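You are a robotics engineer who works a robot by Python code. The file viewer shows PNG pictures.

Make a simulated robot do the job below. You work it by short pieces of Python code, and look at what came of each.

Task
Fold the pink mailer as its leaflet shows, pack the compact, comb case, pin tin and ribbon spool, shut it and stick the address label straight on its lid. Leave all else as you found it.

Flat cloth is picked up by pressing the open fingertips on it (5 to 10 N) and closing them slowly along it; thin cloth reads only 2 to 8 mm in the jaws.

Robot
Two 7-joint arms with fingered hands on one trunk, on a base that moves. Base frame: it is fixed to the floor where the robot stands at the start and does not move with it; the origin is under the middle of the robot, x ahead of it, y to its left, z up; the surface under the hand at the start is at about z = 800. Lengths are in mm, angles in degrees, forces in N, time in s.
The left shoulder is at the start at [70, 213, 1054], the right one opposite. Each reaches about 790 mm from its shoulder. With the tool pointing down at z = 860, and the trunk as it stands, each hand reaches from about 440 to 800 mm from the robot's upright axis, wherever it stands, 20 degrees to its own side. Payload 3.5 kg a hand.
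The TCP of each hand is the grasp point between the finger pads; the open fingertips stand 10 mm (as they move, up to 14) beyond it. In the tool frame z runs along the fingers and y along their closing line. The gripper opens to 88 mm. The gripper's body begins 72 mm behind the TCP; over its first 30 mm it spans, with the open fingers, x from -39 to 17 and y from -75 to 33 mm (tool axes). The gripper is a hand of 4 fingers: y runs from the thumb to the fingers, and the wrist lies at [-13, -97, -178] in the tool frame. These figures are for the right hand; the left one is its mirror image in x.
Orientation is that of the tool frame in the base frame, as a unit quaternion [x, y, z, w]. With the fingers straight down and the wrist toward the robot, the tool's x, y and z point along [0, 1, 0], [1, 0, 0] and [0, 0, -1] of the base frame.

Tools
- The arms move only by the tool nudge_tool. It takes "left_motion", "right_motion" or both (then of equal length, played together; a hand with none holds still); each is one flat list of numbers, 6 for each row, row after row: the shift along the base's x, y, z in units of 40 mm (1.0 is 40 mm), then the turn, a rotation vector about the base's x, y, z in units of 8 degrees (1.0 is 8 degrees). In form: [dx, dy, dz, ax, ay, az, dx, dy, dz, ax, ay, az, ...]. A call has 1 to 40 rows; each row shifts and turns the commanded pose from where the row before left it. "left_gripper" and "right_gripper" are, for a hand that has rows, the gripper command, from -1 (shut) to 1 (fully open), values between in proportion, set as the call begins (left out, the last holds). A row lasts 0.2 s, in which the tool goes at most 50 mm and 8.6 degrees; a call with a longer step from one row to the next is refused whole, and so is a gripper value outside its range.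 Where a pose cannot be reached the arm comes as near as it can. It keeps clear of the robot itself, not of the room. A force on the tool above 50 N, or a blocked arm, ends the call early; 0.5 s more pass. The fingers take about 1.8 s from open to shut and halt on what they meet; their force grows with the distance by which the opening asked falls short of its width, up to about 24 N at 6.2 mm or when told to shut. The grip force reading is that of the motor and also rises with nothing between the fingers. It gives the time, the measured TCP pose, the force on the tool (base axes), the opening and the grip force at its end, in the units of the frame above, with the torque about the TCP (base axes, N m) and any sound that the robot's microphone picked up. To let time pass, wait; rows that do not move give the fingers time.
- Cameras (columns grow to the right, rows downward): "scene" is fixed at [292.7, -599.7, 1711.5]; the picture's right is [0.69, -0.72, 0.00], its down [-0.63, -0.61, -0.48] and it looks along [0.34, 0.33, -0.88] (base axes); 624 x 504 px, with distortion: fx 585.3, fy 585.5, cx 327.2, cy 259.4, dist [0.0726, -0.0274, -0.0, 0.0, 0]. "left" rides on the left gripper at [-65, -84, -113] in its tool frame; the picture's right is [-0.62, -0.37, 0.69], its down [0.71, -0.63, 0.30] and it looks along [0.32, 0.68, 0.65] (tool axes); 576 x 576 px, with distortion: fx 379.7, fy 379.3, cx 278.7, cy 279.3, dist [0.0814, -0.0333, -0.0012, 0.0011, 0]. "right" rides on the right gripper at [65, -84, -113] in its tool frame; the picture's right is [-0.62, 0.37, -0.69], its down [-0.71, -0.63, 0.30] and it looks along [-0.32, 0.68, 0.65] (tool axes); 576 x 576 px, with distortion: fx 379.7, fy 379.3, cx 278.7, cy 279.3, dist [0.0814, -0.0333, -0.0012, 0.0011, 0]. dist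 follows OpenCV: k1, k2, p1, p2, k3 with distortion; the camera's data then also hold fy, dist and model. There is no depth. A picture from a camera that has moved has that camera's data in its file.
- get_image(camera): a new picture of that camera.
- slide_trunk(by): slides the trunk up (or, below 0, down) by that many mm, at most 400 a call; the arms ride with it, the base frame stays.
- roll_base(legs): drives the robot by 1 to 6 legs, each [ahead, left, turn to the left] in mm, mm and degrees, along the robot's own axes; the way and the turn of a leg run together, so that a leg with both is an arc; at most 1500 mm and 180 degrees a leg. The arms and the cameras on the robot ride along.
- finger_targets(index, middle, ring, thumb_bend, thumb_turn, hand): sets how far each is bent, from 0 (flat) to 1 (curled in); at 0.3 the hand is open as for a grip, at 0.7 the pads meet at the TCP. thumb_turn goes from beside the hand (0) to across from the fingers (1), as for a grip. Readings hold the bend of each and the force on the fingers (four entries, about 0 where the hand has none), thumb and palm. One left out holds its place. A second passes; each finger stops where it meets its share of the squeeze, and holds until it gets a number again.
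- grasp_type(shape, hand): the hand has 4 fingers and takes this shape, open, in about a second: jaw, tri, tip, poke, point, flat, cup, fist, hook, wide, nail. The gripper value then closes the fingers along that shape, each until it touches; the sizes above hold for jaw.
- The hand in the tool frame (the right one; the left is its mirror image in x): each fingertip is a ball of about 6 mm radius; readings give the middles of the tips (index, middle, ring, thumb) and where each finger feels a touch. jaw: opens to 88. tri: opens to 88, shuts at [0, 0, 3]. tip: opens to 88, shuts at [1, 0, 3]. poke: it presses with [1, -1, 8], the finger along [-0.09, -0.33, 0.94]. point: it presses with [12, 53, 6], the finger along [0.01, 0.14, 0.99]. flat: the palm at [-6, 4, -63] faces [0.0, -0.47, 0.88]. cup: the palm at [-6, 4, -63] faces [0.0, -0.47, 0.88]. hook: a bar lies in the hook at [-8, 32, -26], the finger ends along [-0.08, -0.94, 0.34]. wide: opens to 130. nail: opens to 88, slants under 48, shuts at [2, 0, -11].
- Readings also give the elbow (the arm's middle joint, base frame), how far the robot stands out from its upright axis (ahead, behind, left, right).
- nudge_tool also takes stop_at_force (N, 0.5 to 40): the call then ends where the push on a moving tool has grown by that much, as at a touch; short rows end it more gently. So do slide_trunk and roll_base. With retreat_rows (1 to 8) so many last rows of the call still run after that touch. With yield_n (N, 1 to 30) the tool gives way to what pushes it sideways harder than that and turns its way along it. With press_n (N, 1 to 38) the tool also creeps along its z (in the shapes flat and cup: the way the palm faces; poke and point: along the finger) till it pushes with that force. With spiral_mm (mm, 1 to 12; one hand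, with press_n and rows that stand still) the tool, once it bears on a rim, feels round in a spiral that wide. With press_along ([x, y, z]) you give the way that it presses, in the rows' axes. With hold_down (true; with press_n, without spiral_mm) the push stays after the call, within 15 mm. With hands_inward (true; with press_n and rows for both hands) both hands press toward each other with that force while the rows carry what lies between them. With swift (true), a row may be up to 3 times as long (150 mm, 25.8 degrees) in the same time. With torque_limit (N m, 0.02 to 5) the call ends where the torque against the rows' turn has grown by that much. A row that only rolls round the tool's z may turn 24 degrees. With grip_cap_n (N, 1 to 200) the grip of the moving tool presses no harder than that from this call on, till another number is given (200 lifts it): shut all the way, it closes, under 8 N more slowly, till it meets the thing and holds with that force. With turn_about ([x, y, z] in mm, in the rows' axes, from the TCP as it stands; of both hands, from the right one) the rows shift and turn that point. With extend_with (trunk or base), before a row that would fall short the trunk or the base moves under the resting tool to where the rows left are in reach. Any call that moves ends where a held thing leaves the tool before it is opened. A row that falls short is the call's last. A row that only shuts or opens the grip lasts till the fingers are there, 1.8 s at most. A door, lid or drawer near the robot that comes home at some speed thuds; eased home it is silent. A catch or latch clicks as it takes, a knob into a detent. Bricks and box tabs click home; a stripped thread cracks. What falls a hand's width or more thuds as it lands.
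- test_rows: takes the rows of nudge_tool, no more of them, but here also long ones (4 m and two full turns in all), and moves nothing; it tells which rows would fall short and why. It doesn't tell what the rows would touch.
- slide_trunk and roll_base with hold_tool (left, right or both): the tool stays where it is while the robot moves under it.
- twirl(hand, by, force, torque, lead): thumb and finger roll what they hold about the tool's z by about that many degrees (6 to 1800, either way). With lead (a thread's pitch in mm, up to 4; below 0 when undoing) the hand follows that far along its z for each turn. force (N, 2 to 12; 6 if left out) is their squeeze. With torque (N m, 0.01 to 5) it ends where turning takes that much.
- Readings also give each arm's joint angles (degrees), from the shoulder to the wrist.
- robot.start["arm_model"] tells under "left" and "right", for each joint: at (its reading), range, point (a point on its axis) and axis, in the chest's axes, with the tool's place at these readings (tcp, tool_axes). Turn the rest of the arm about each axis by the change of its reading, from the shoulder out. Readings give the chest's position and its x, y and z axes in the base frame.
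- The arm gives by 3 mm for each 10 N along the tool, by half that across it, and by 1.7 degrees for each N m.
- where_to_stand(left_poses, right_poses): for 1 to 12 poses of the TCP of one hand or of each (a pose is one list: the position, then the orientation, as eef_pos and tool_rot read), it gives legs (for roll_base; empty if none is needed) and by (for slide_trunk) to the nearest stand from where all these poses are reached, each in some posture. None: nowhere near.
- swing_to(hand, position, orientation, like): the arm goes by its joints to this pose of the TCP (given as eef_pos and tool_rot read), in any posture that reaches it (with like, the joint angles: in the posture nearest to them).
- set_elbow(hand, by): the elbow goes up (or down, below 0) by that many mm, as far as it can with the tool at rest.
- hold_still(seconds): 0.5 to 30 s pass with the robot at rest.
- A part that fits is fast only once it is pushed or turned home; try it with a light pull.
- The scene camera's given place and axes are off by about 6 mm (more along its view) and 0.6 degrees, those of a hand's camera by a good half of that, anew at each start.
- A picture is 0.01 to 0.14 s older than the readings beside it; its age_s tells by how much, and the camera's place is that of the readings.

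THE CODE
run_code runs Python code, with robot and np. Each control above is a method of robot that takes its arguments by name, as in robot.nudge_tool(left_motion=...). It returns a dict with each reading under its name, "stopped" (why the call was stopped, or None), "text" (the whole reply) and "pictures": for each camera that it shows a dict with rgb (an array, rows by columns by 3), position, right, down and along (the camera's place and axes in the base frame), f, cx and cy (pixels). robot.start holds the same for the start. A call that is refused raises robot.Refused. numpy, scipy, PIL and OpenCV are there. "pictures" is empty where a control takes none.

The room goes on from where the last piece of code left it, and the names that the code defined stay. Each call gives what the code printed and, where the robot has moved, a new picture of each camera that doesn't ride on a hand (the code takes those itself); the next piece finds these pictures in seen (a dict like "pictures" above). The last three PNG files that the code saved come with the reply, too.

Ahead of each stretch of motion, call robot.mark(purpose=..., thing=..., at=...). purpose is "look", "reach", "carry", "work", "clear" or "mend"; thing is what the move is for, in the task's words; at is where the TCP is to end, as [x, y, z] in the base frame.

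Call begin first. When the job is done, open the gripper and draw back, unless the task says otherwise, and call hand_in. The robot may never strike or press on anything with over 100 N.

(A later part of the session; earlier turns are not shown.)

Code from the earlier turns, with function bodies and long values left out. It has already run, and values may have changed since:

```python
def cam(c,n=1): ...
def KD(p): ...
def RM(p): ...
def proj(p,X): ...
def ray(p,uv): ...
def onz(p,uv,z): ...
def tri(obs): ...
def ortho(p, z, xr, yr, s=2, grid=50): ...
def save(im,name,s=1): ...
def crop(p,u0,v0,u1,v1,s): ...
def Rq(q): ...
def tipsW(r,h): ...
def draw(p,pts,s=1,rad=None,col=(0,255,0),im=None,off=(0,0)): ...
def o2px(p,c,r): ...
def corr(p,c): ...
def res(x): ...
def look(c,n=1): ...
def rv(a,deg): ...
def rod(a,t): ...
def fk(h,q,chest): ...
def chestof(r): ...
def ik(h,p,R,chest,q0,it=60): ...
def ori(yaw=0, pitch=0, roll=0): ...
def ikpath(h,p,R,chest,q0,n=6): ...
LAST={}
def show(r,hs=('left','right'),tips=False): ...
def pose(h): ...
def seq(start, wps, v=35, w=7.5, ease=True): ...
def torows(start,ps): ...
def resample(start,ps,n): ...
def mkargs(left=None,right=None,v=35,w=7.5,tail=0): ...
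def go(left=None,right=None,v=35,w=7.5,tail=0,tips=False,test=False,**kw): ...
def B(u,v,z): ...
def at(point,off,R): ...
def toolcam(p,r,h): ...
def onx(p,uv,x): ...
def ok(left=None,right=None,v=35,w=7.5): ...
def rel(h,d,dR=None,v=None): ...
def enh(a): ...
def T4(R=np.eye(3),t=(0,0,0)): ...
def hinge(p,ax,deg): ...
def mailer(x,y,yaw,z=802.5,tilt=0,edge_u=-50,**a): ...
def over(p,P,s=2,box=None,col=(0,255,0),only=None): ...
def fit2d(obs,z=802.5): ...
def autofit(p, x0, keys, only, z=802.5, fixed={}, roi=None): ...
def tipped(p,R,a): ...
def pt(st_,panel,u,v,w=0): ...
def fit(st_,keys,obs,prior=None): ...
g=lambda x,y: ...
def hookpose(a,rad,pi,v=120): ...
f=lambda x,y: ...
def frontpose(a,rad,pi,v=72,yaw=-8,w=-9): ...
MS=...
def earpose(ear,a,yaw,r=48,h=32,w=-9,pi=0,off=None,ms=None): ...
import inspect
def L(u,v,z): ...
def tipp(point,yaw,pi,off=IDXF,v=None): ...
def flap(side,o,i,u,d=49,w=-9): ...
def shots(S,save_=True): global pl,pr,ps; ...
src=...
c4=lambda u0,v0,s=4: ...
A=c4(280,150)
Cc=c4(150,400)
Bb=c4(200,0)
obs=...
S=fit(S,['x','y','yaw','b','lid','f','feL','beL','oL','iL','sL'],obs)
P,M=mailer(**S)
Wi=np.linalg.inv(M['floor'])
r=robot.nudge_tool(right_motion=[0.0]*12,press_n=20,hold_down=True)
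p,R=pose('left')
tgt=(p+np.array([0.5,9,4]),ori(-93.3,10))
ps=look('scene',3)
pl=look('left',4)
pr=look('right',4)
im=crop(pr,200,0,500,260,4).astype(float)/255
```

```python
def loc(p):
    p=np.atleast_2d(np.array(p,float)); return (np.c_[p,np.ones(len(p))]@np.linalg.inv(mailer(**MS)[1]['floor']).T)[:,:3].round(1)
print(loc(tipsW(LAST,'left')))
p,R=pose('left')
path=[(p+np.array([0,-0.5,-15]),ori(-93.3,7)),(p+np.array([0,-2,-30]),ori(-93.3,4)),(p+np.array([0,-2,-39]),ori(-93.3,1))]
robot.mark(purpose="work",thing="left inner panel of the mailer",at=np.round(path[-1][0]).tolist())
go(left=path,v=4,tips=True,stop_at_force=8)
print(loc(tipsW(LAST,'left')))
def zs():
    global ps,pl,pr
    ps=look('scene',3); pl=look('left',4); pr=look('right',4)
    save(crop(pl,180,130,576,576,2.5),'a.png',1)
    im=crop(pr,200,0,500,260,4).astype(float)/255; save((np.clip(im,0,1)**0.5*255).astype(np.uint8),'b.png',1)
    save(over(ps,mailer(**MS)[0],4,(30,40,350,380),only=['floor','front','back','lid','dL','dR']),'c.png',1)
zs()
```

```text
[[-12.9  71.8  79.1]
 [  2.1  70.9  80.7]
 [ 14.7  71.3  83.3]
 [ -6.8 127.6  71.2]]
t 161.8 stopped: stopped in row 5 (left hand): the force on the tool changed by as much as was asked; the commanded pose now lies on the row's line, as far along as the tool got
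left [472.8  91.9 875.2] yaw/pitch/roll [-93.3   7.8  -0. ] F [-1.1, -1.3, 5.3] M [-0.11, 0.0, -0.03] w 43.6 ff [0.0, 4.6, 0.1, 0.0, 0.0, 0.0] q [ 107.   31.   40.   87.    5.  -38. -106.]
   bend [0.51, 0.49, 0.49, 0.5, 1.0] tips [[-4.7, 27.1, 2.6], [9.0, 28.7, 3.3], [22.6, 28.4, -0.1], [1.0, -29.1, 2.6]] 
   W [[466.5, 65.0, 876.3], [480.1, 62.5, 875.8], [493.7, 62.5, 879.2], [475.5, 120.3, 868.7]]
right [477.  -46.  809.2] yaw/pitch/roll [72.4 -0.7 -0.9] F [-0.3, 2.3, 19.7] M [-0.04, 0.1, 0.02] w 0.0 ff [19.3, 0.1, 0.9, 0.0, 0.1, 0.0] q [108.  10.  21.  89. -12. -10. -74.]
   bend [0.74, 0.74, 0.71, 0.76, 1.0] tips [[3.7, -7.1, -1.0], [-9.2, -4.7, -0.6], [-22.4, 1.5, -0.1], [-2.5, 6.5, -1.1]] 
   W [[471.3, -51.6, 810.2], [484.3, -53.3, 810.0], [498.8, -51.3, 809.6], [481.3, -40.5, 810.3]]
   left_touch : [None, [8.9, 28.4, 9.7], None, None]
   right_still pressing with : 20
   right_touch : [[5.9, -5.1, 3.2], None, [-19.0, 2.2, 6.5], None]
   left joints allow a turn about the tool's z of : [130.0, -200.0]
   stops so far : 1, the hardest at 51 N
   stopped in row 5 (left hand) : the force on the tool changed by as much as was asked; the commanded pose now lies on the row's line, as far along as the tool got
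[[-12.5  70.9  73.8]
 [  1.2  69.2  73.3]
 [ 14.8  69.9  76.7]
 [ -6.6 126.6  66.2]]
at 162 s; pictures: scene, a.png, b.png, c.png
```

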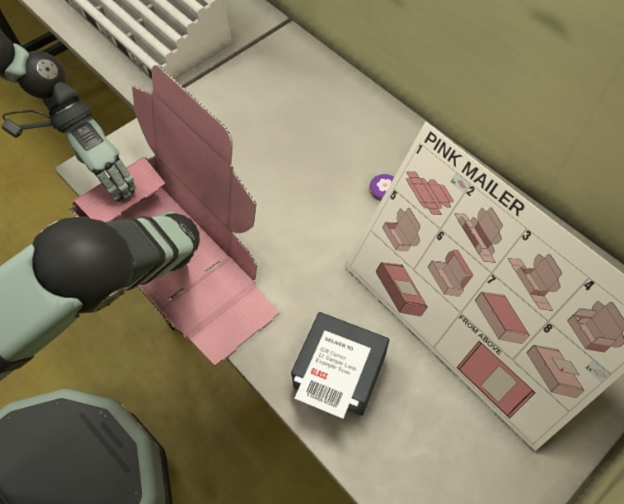

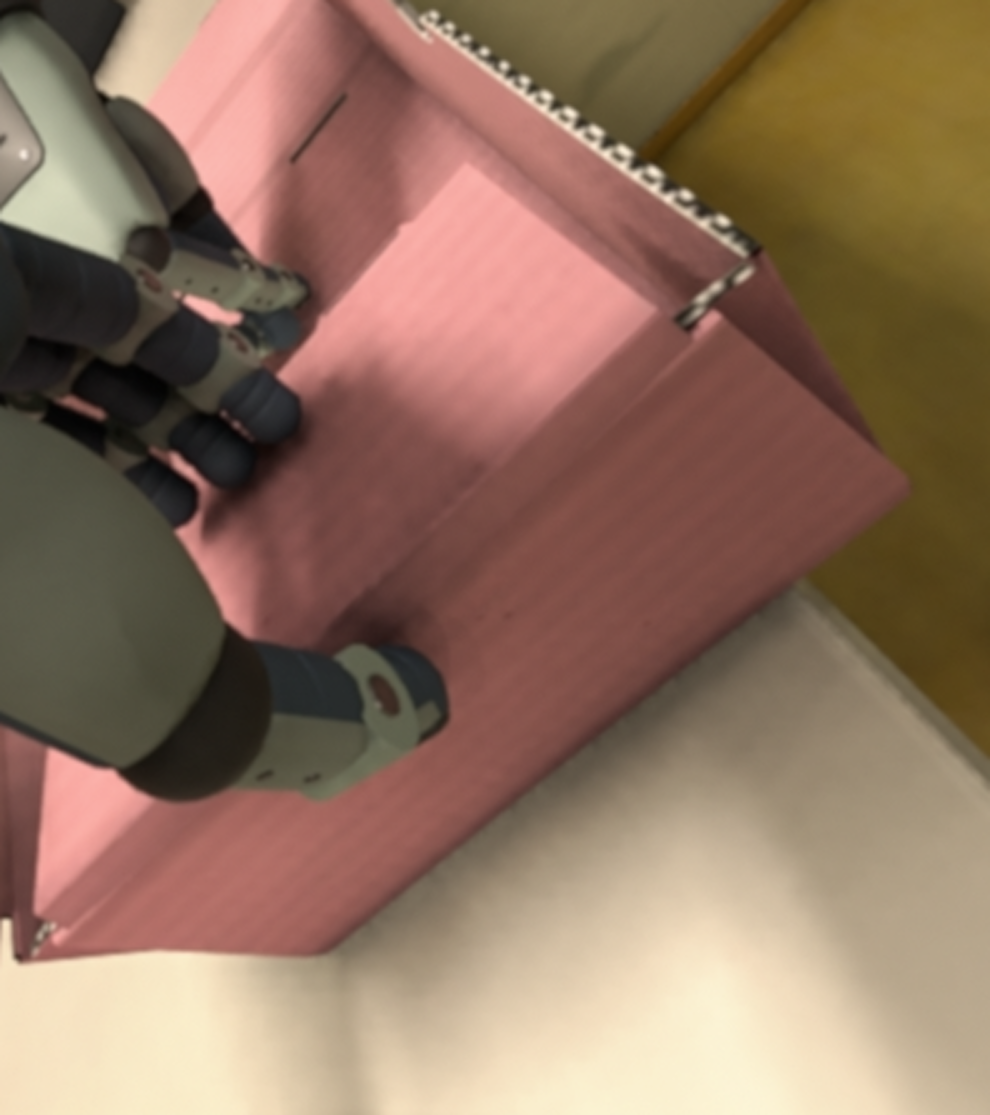

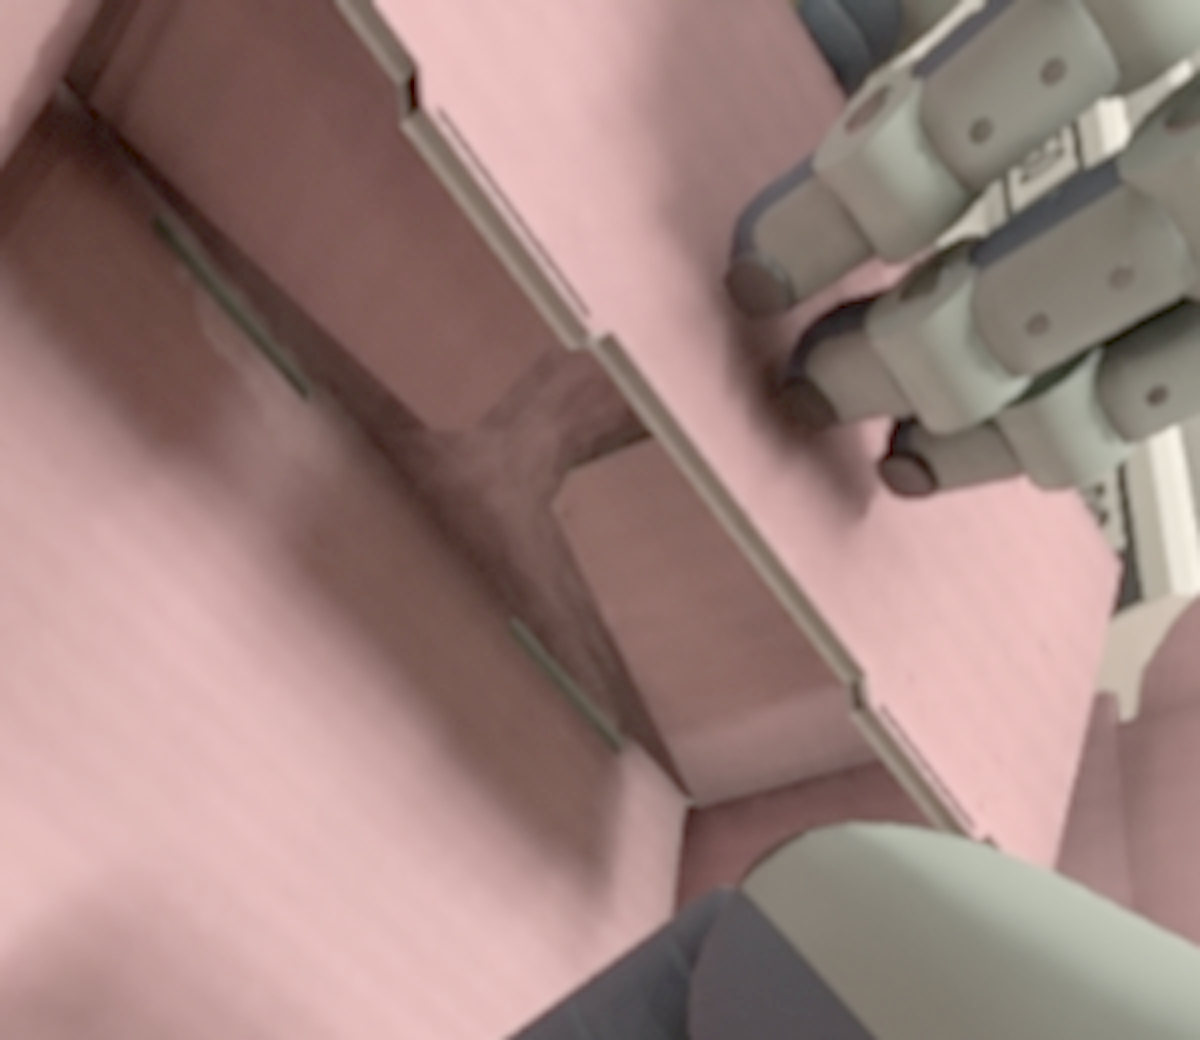

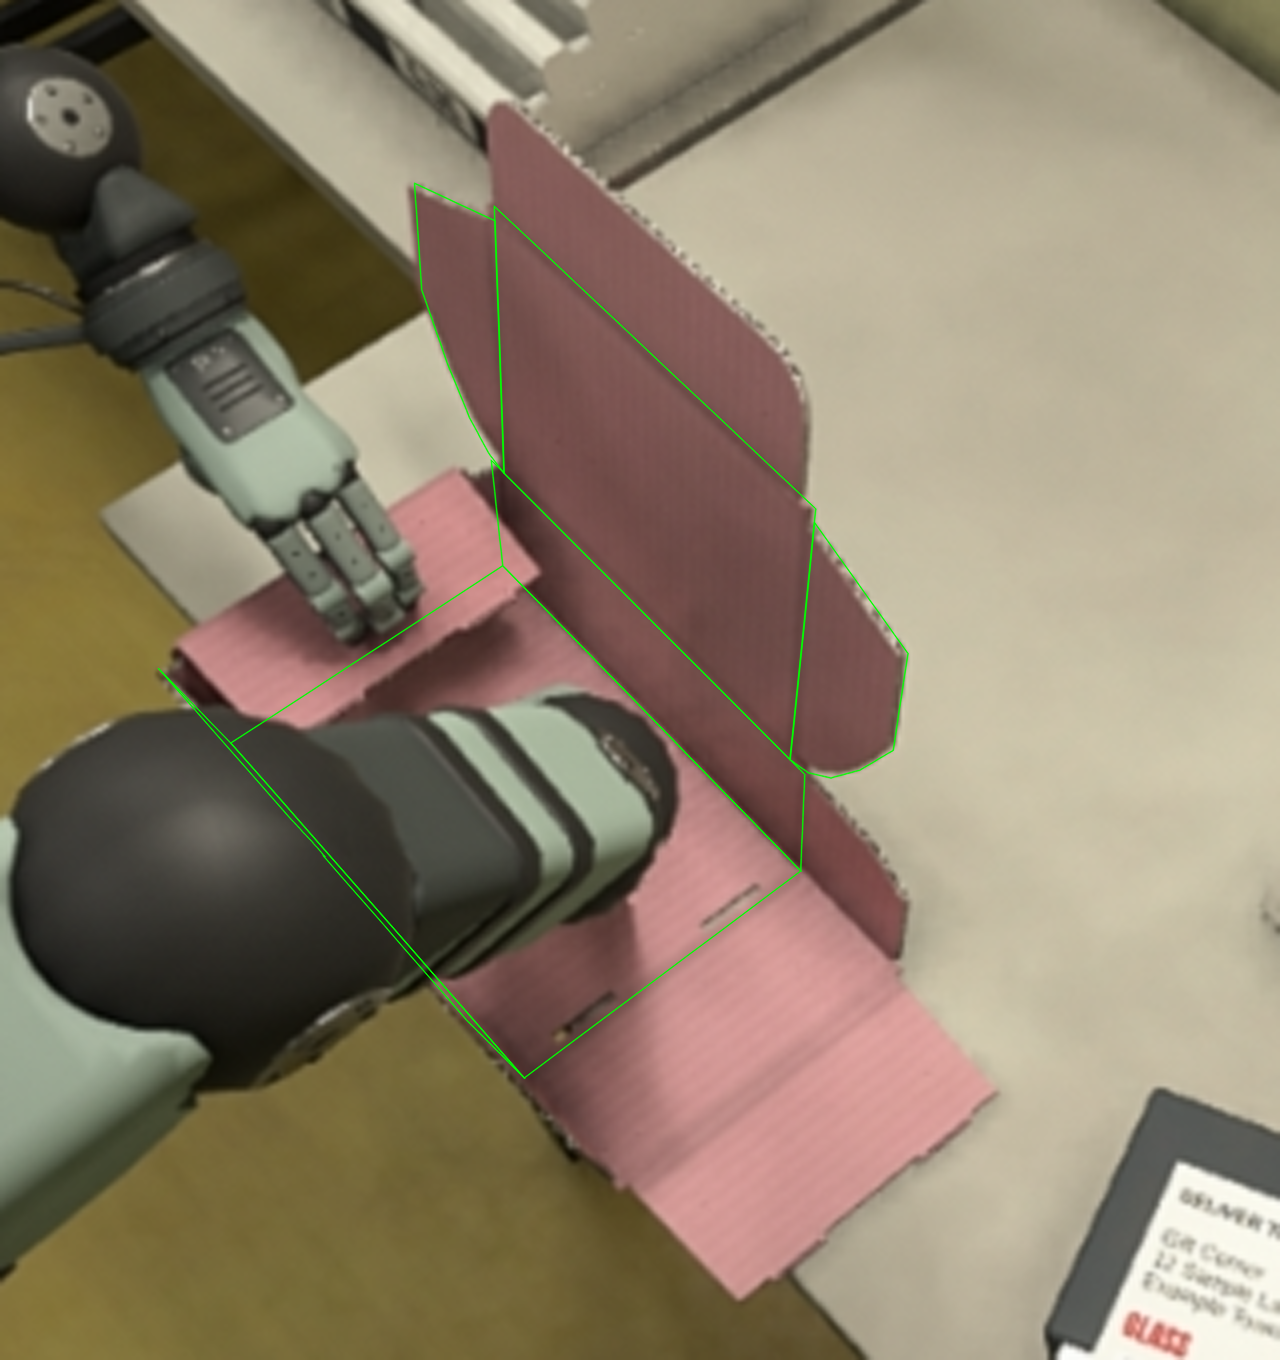

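```python
p,R=pose('right'); RING=[-22.4,1.5,-0.1]
Rf=ori(68,0)
def fw(a,w): 
    s=dict(MS); s['f']=a; return (at(pt(s,'front',-74-59,-22,w),RING,Rf),Rf)
pf=[(p+np.array([-8,0,60]),R),(p+np.array([-45,5,92]),ori(70,0)),(fw(84,-18)[0]+np.array([0,0,30]),Rf),fw(84,-17)+(20,),fw(91.5,-9)+(5,)]
for x in pf: print(np.round(x[0],1))
if ok(right=pf,v=35):
    robot.mark(purpose="mend",thing="front wall of the mailer",at=np.round(pf[-1][0]).tolist())
    go(right=pf,v=35,tips=True)
    S=dict(MS); S.update(f=91,feL=93,beL=93,oL=89,iL=105); shots(S)
```

```text
[469.  -46.  869.2]
[432.  -41.  901.2]
[354.5 -16.  889.2]
[355.5 -16.  859.3]
[371.1 -16.9 861.6]
t 165.7 stopped: None
left [473.6  92.4 872.9] yaw/pitch/roll [-93.2   7.6  -0.2] F [-0.2, 0.2, 2.0] M [-0.04, -0.01, 0.0] w 44.1 ff [0.0, 1.2, 0.0, 0.1, 0.0, 0.0] q [ 107.   31.   40.   87.    5.  -37. -106.]
   bend [0.5, 0.5, 0.49, 0.5, 1.0] tips [[-3.7, 28.4, 3.7], [10.5, 28.1, 2.6], [22.6, 28.4, -0.1], [-0.4, -28.7, 2.6]] 
   W [[468.3, 64.0, 873.0], [482.5, 63.7, 874.0], [494.6, 63.0, 876.6], [474.8, 120.5, 866.5]]
right [371.1 -22.  848.9] yaw/pitch/roll [67.7 -0.7  0.2] F [0.3, 0.4, 0.3] M [0.0, -0.01, 0.0] w 0.0 ff [0.0, 0.0, 0.8, 0.0, 0.1, 0.0] q [121.   9.  23. 119.  -9.  11. -67.]
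   bend [0.73, 0.74, 0.71, 0.76, 1.0] tips [[4.3, -4.6, -0.5], [-9.2, -4.7, -0.6], [-22.4, 1.5, -0.1], [-1.6, 6.8, -3.2]] 
   W [[365.4, -24.6, 849.5], [377.8, -29.8, 849.5], [392.4, -29.1, 848.9], [375.2, -16.3, 852.0]]
   left_touch : [None, [7.9, 28.3, 10.4], None, None]
   right_touch : [None, None, [-27.2, 21.9, -20.9], None]
   right joints allow a turn about the tool's z of : [70.0, -120.0]
   stops so far : 1, the hardest at 51 N
at 166 s; pictures: scene, a.png, b.png, c.png
```

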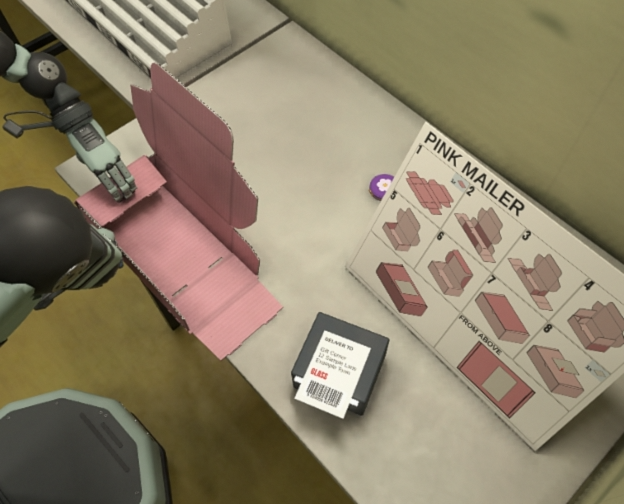

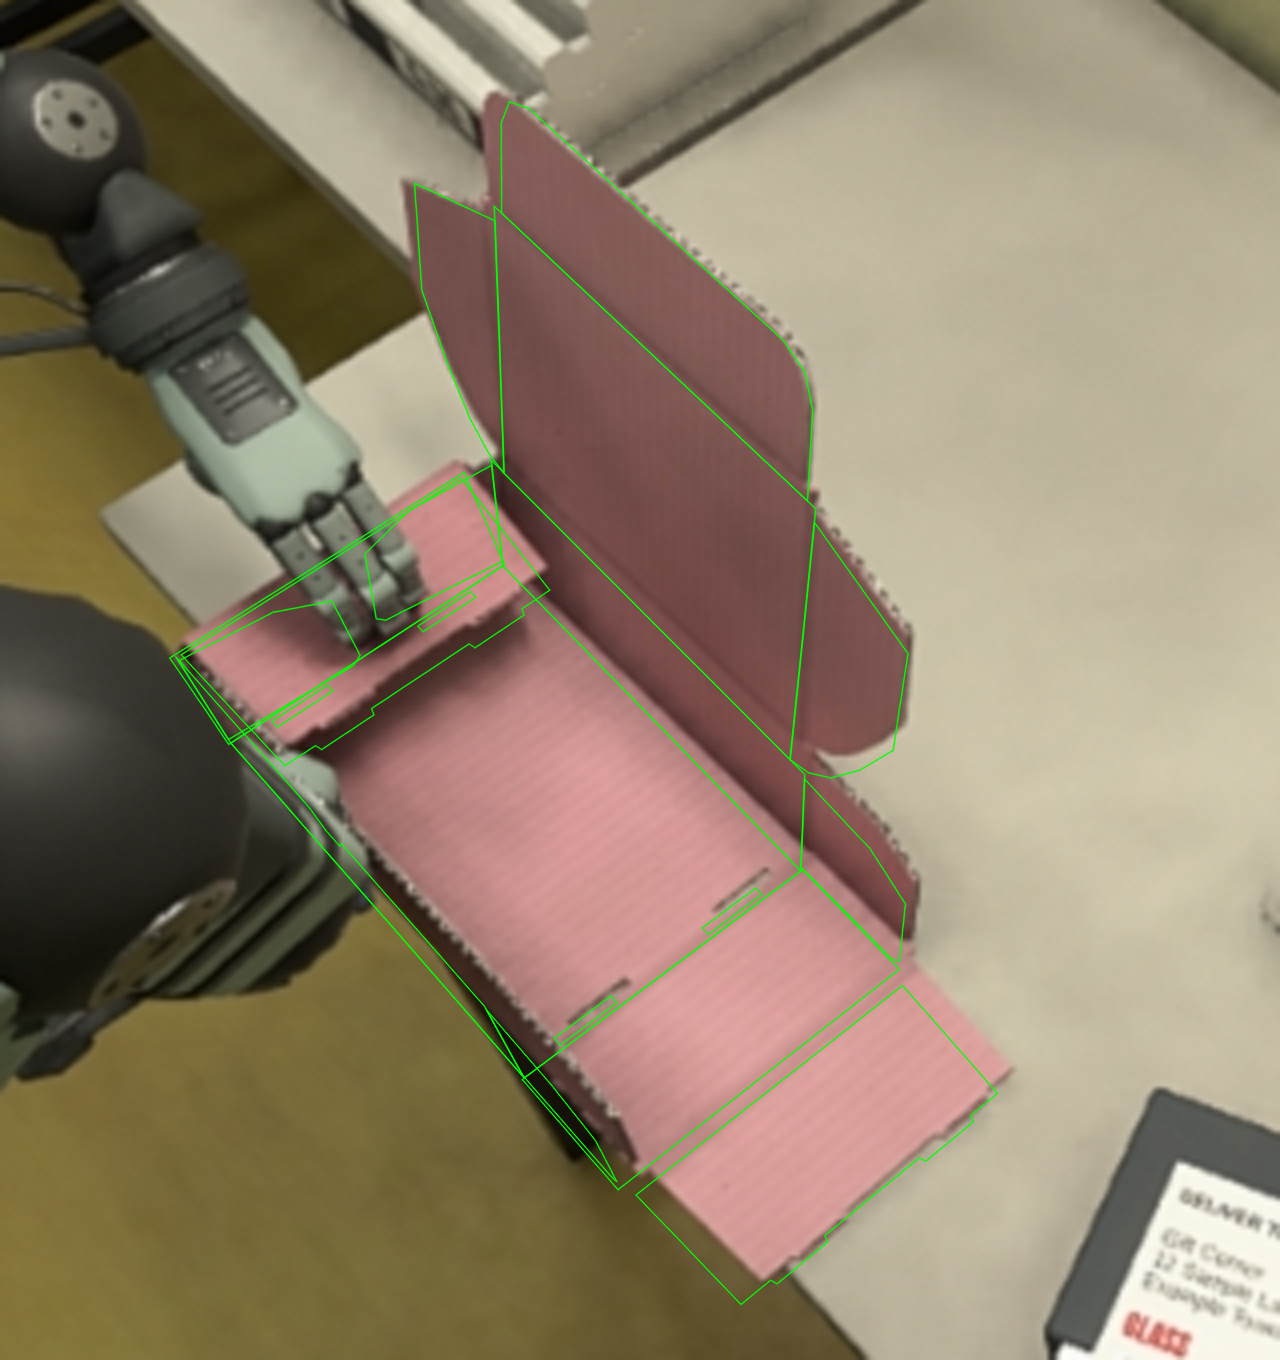

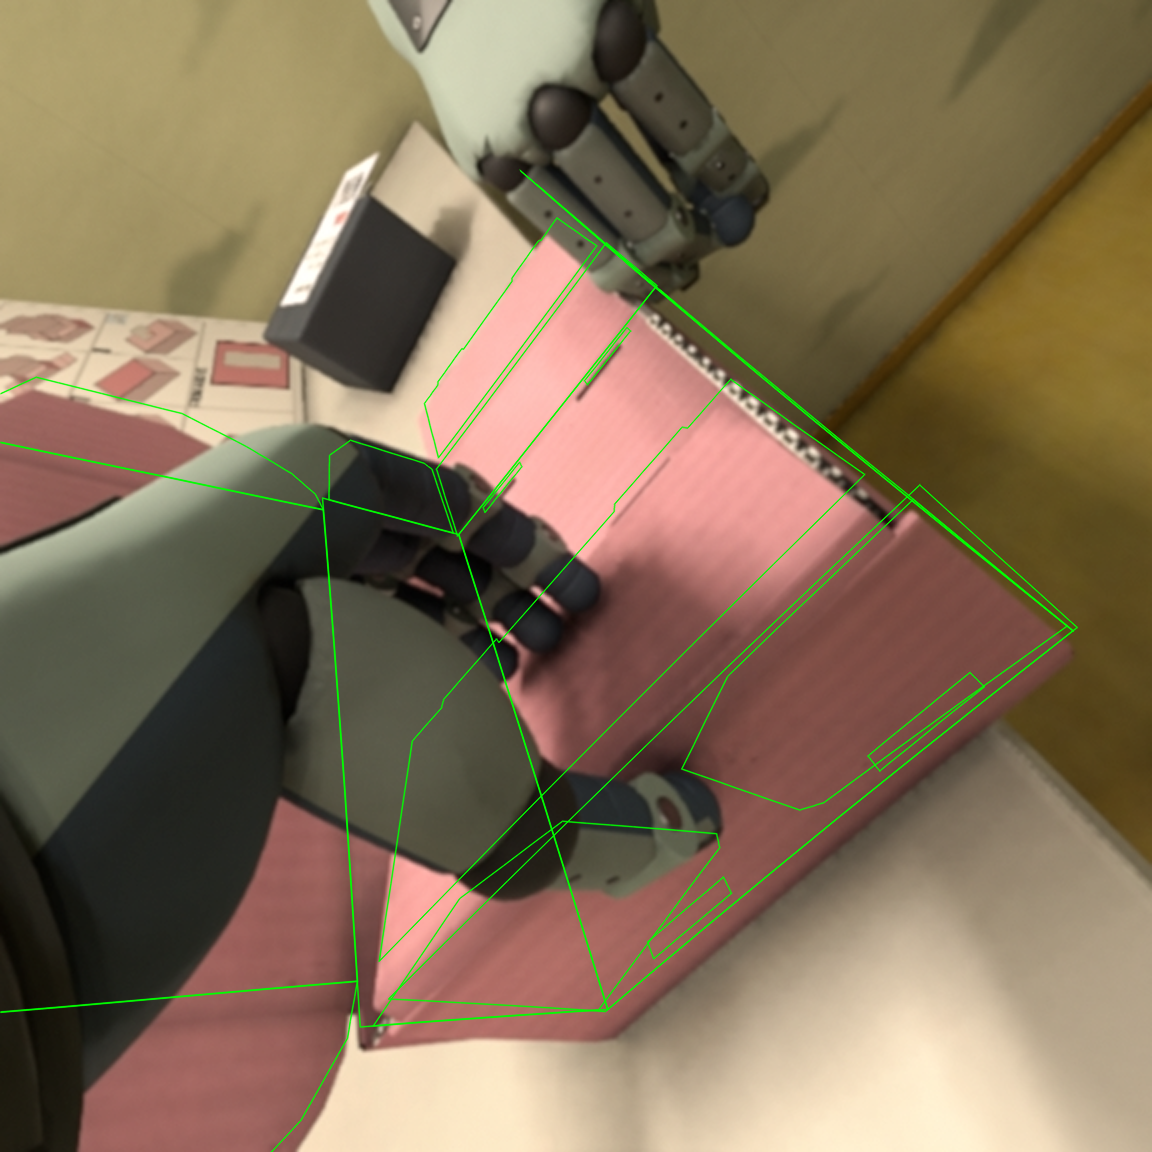

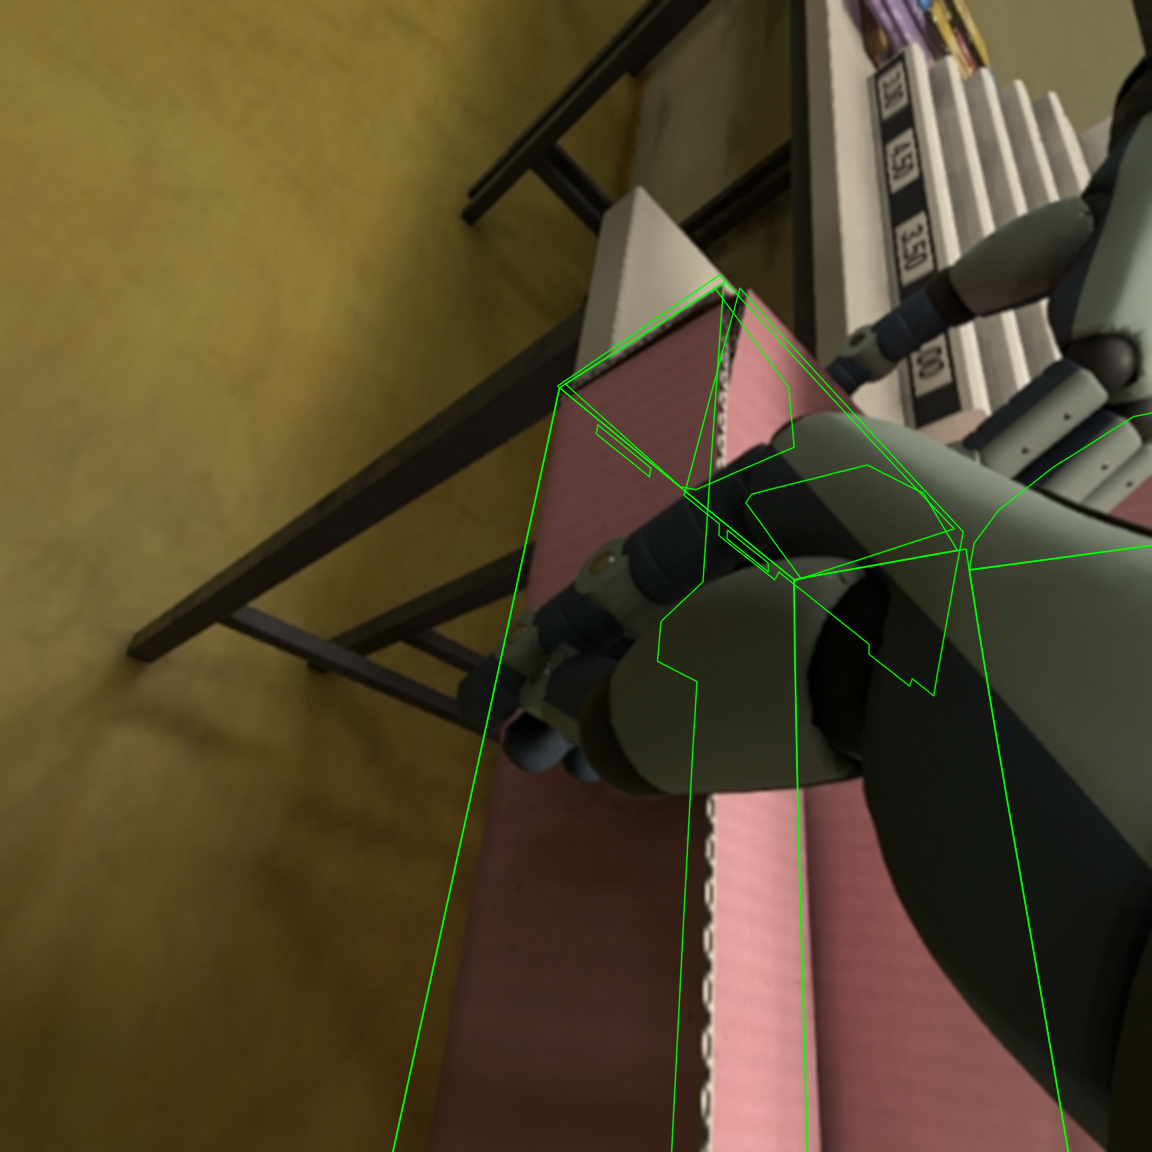

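```python
obs=[('iR',(68,-256),ps,f(1012,1070)),('iR',(-68,-256),ps,f(762,1279)),('dL',(258,163),ps,f(403,179)),('dR',(258,-163),ps,f(911,636)),('dR',(203,-163),ps,f(903,722)),('beR',(124,-182.5),ps,f(917,886)),
('oL',(-75,114,-3),pl,g(1072,650)),('oL',(75,114,-3),pl,g(612,1038)),('back',(142,114,0),pl,g(364,1046)),('oL',(-75,182,-3),pl,g(915,512)),('oL',(-75,182,-3),pr,g(748,290)),('front',(-142,114,-3),pr,g(726,300)),
('floor',(24.5,-109.5),ps,f(715,909)),('floor',(54,-109.5),ps,f(768,870)),('floor',(-24.5,-109.5),ps,f(627,981)),('iL',(68,256,-3),ps,f(547,568)),('feR',(-124,-182.5),ps,f(620,1115))]
S=dict(MS); S.update(f=92,feL=93,beL=93,oL=89,iL=105,sL=0)
S=fit(S,['x','y','yaw','b','lid','f','oL','iL'],obs)
MS.update({k:S[k] for k in ['x','y','yaw','b','lid','f']}); P,M=mailer(**S)
save(over(ps,P,4,(30,40,350,380)),'a.png',1)
print(loc(tipsW(LAST,'left')), P['tuck'].round(0))
```

```text
{'x': 481.7, 'y': -4.3, 'yaw': -1.8, 'tilt': 0, 'b': 79.5, 'lid': -4.2, 'f': 94.3, 'feL': 93, 'beL': 93, 'oL': 90.9, 'iL': 95.5, 'sL': 0} res [1.1 1.4 1.4 1.1 3.6 1.7 0.7 3.  2.2 1.4 6.8 3.1 2.2 1.3 0.9 2.6 1.3]
[[-15.5  67.9  70.5]
 [ -1.3  67.9  71.5]
 [ 10.8  67.7  74.1]
 [-10.9 124.5  64. ]] [[ 601. -107. 1008.]
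 [ 607.   91. 1008.]
 [ 618.   88. 1049.]
 [ 621.   82. 1062.]
 [ 622.   69. 1067.]
 [ 617.  -87. 1067.]
 [ 616. -100. 1062.]
 [ 612. -105. 1049.]]
at 166 s; pictures: a.png
```

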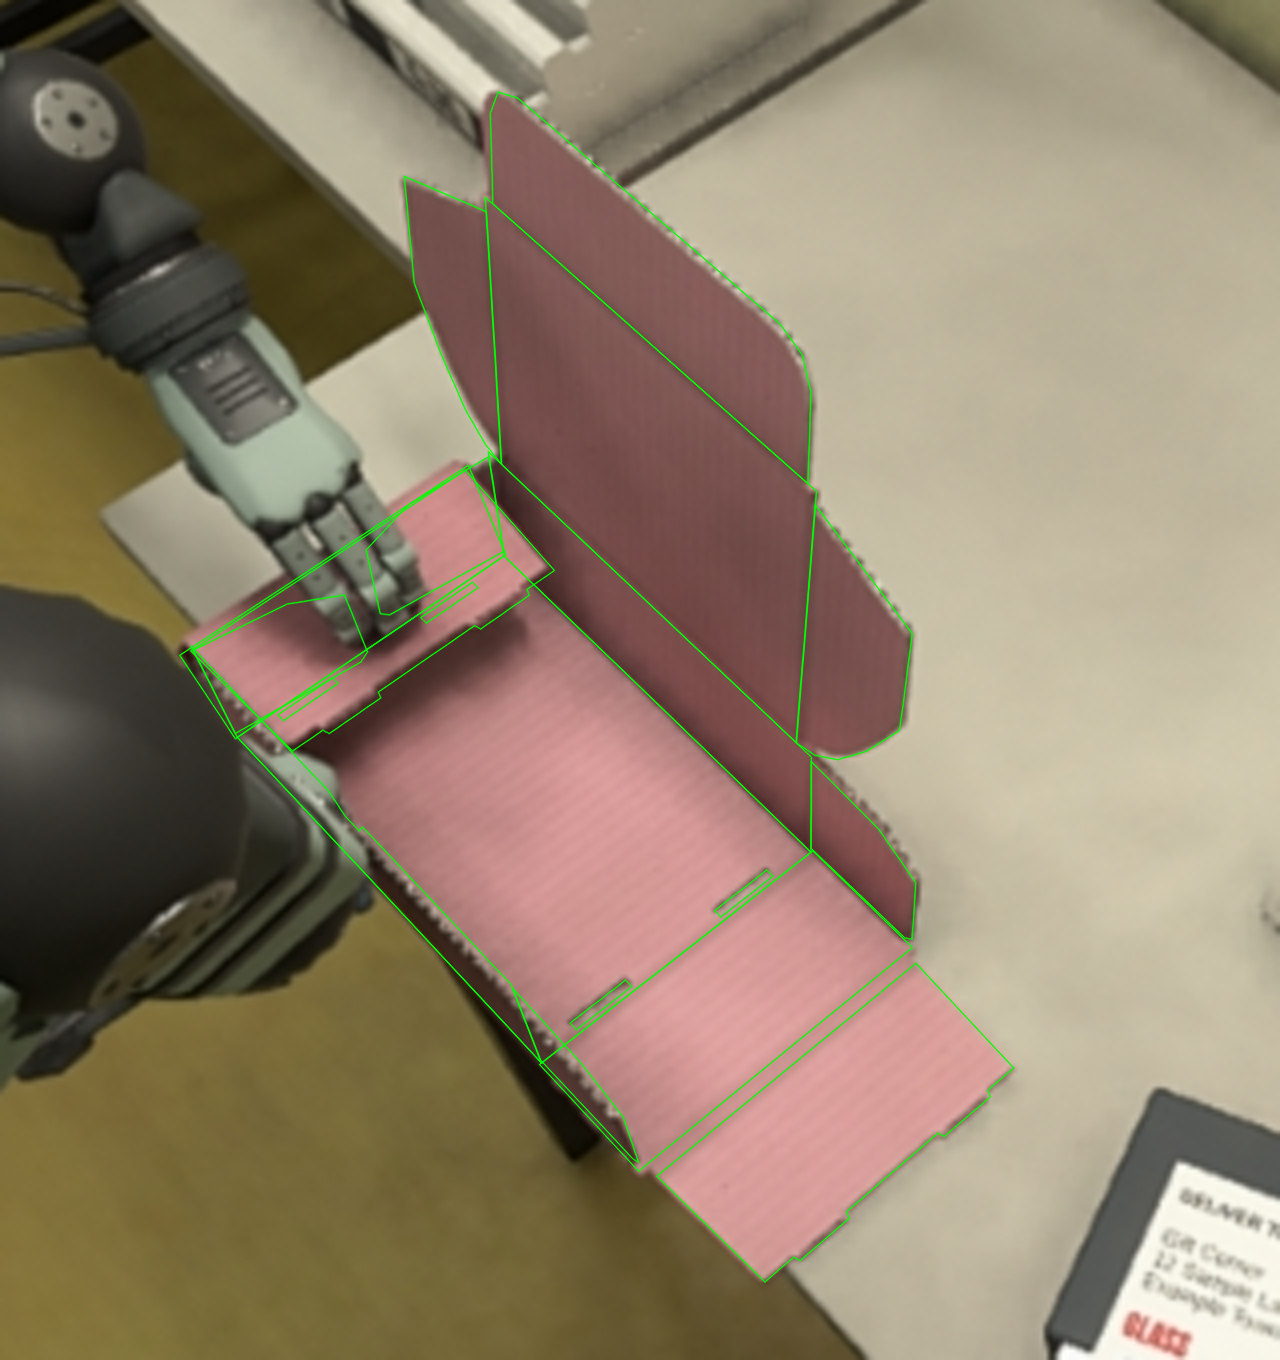

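```python
p,R=pose('left')
path=[(p+np.array([0.5,0,-10]),ori(-92.5,6)),(p+np.array([1.5,-0.5,-22]),ori(-92,3.5)),(p+np.array([2,-0.5,-31]),ori(-91.8,1))]
robot.mark(purpose="work",thing="left inner panel of the mailer",at=np.round(path[-1][0]).tolist())
go(left=path,right=[rel('right',[-5,0,0])],v=4,tips=True,stop_at_force=7)
print(loc(tipsW(LAST,'left')))
S=dict(MS); S.update(f=91,oL=89,iL=135); shots(S)
```

```text
t 167.4 stopped: stopped in row 6 (left hand): the force on the tool changed by as much as was asked; the commanded pose now lies on the row's line, as far along as the tool got
left [475.5  91.6 863.8] yaw/pitch/roll [-92.3   5.7   0.3] F [0.3, -0.7, 2.0] M [-0.08, -0.03, 0.01] w 44.0 ff [0.1, 1.8, 0.0, 0.0, 0.0, 0.0] q [ 107.   29.   39.   87.    5.  -35. -105.]
   bend [0.5, 0.49, 0.49, 0.5, 1.0] tips [[-3.7, 28.4, 3.7], [9.8, 28.8, 4.0], [22.6, 28.4, -0.1], [-0.4, -28.7, 2.6]] 
   W [[470.7, 63.1, 862.9], [484.1, 62.2, 862.8], [496.9, 62.5, 866.9], [476.3, 119.9, 858.3]]
right [368.4 -22.1 848.7] yaw/pitch/roll [67.7 -0.7  0.2] F [0.0, -0.1, 0.6] M [-0.02, -0.03, -0.01] w 0.0 ff [0.1, 0.0, 0.0, 0.1, 0.0, 0.1] q [121.  10.  24. 120.  -8.  11. -68.]
   bend [0.73, 0.74, 0.71, 0.76, 1.0] tips [[4.3, -4.6, -0.5], [-9.2, -4.7, -0.6], [-22.4, 1.5, -0.1], [-2.1, 7.6, -3.1]] 
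   W [[362.7, -24.7, 849.3], [375.1, -29.9, 849.3], [389.7, -29.2, 848.7], [373.2, -15.8, 851.7]]
   left_touch : [None, [8.4, 28.3, 10.8], None, None]
   left joints allow a turn about the tool's z of : [130.0, -200.0]
   right joints allow a turn about the tool's z of : [70.0, -120.0]
   stops so far : 1, the hardest at 51 N
   stopped in row 6 (left hand) : the force on the tool changed by as much as was asked; the commanded pose now lies on the row's line, as far along as the tool got
[[-13.1  67.1  60.4]
 [  0.4  66.5  60.3]
 [ 13.1  67.2  64.4]
 [ -9.3 124.   55.8]]
at 167 s; pictures: scene, a.png, b.png, c.png
```

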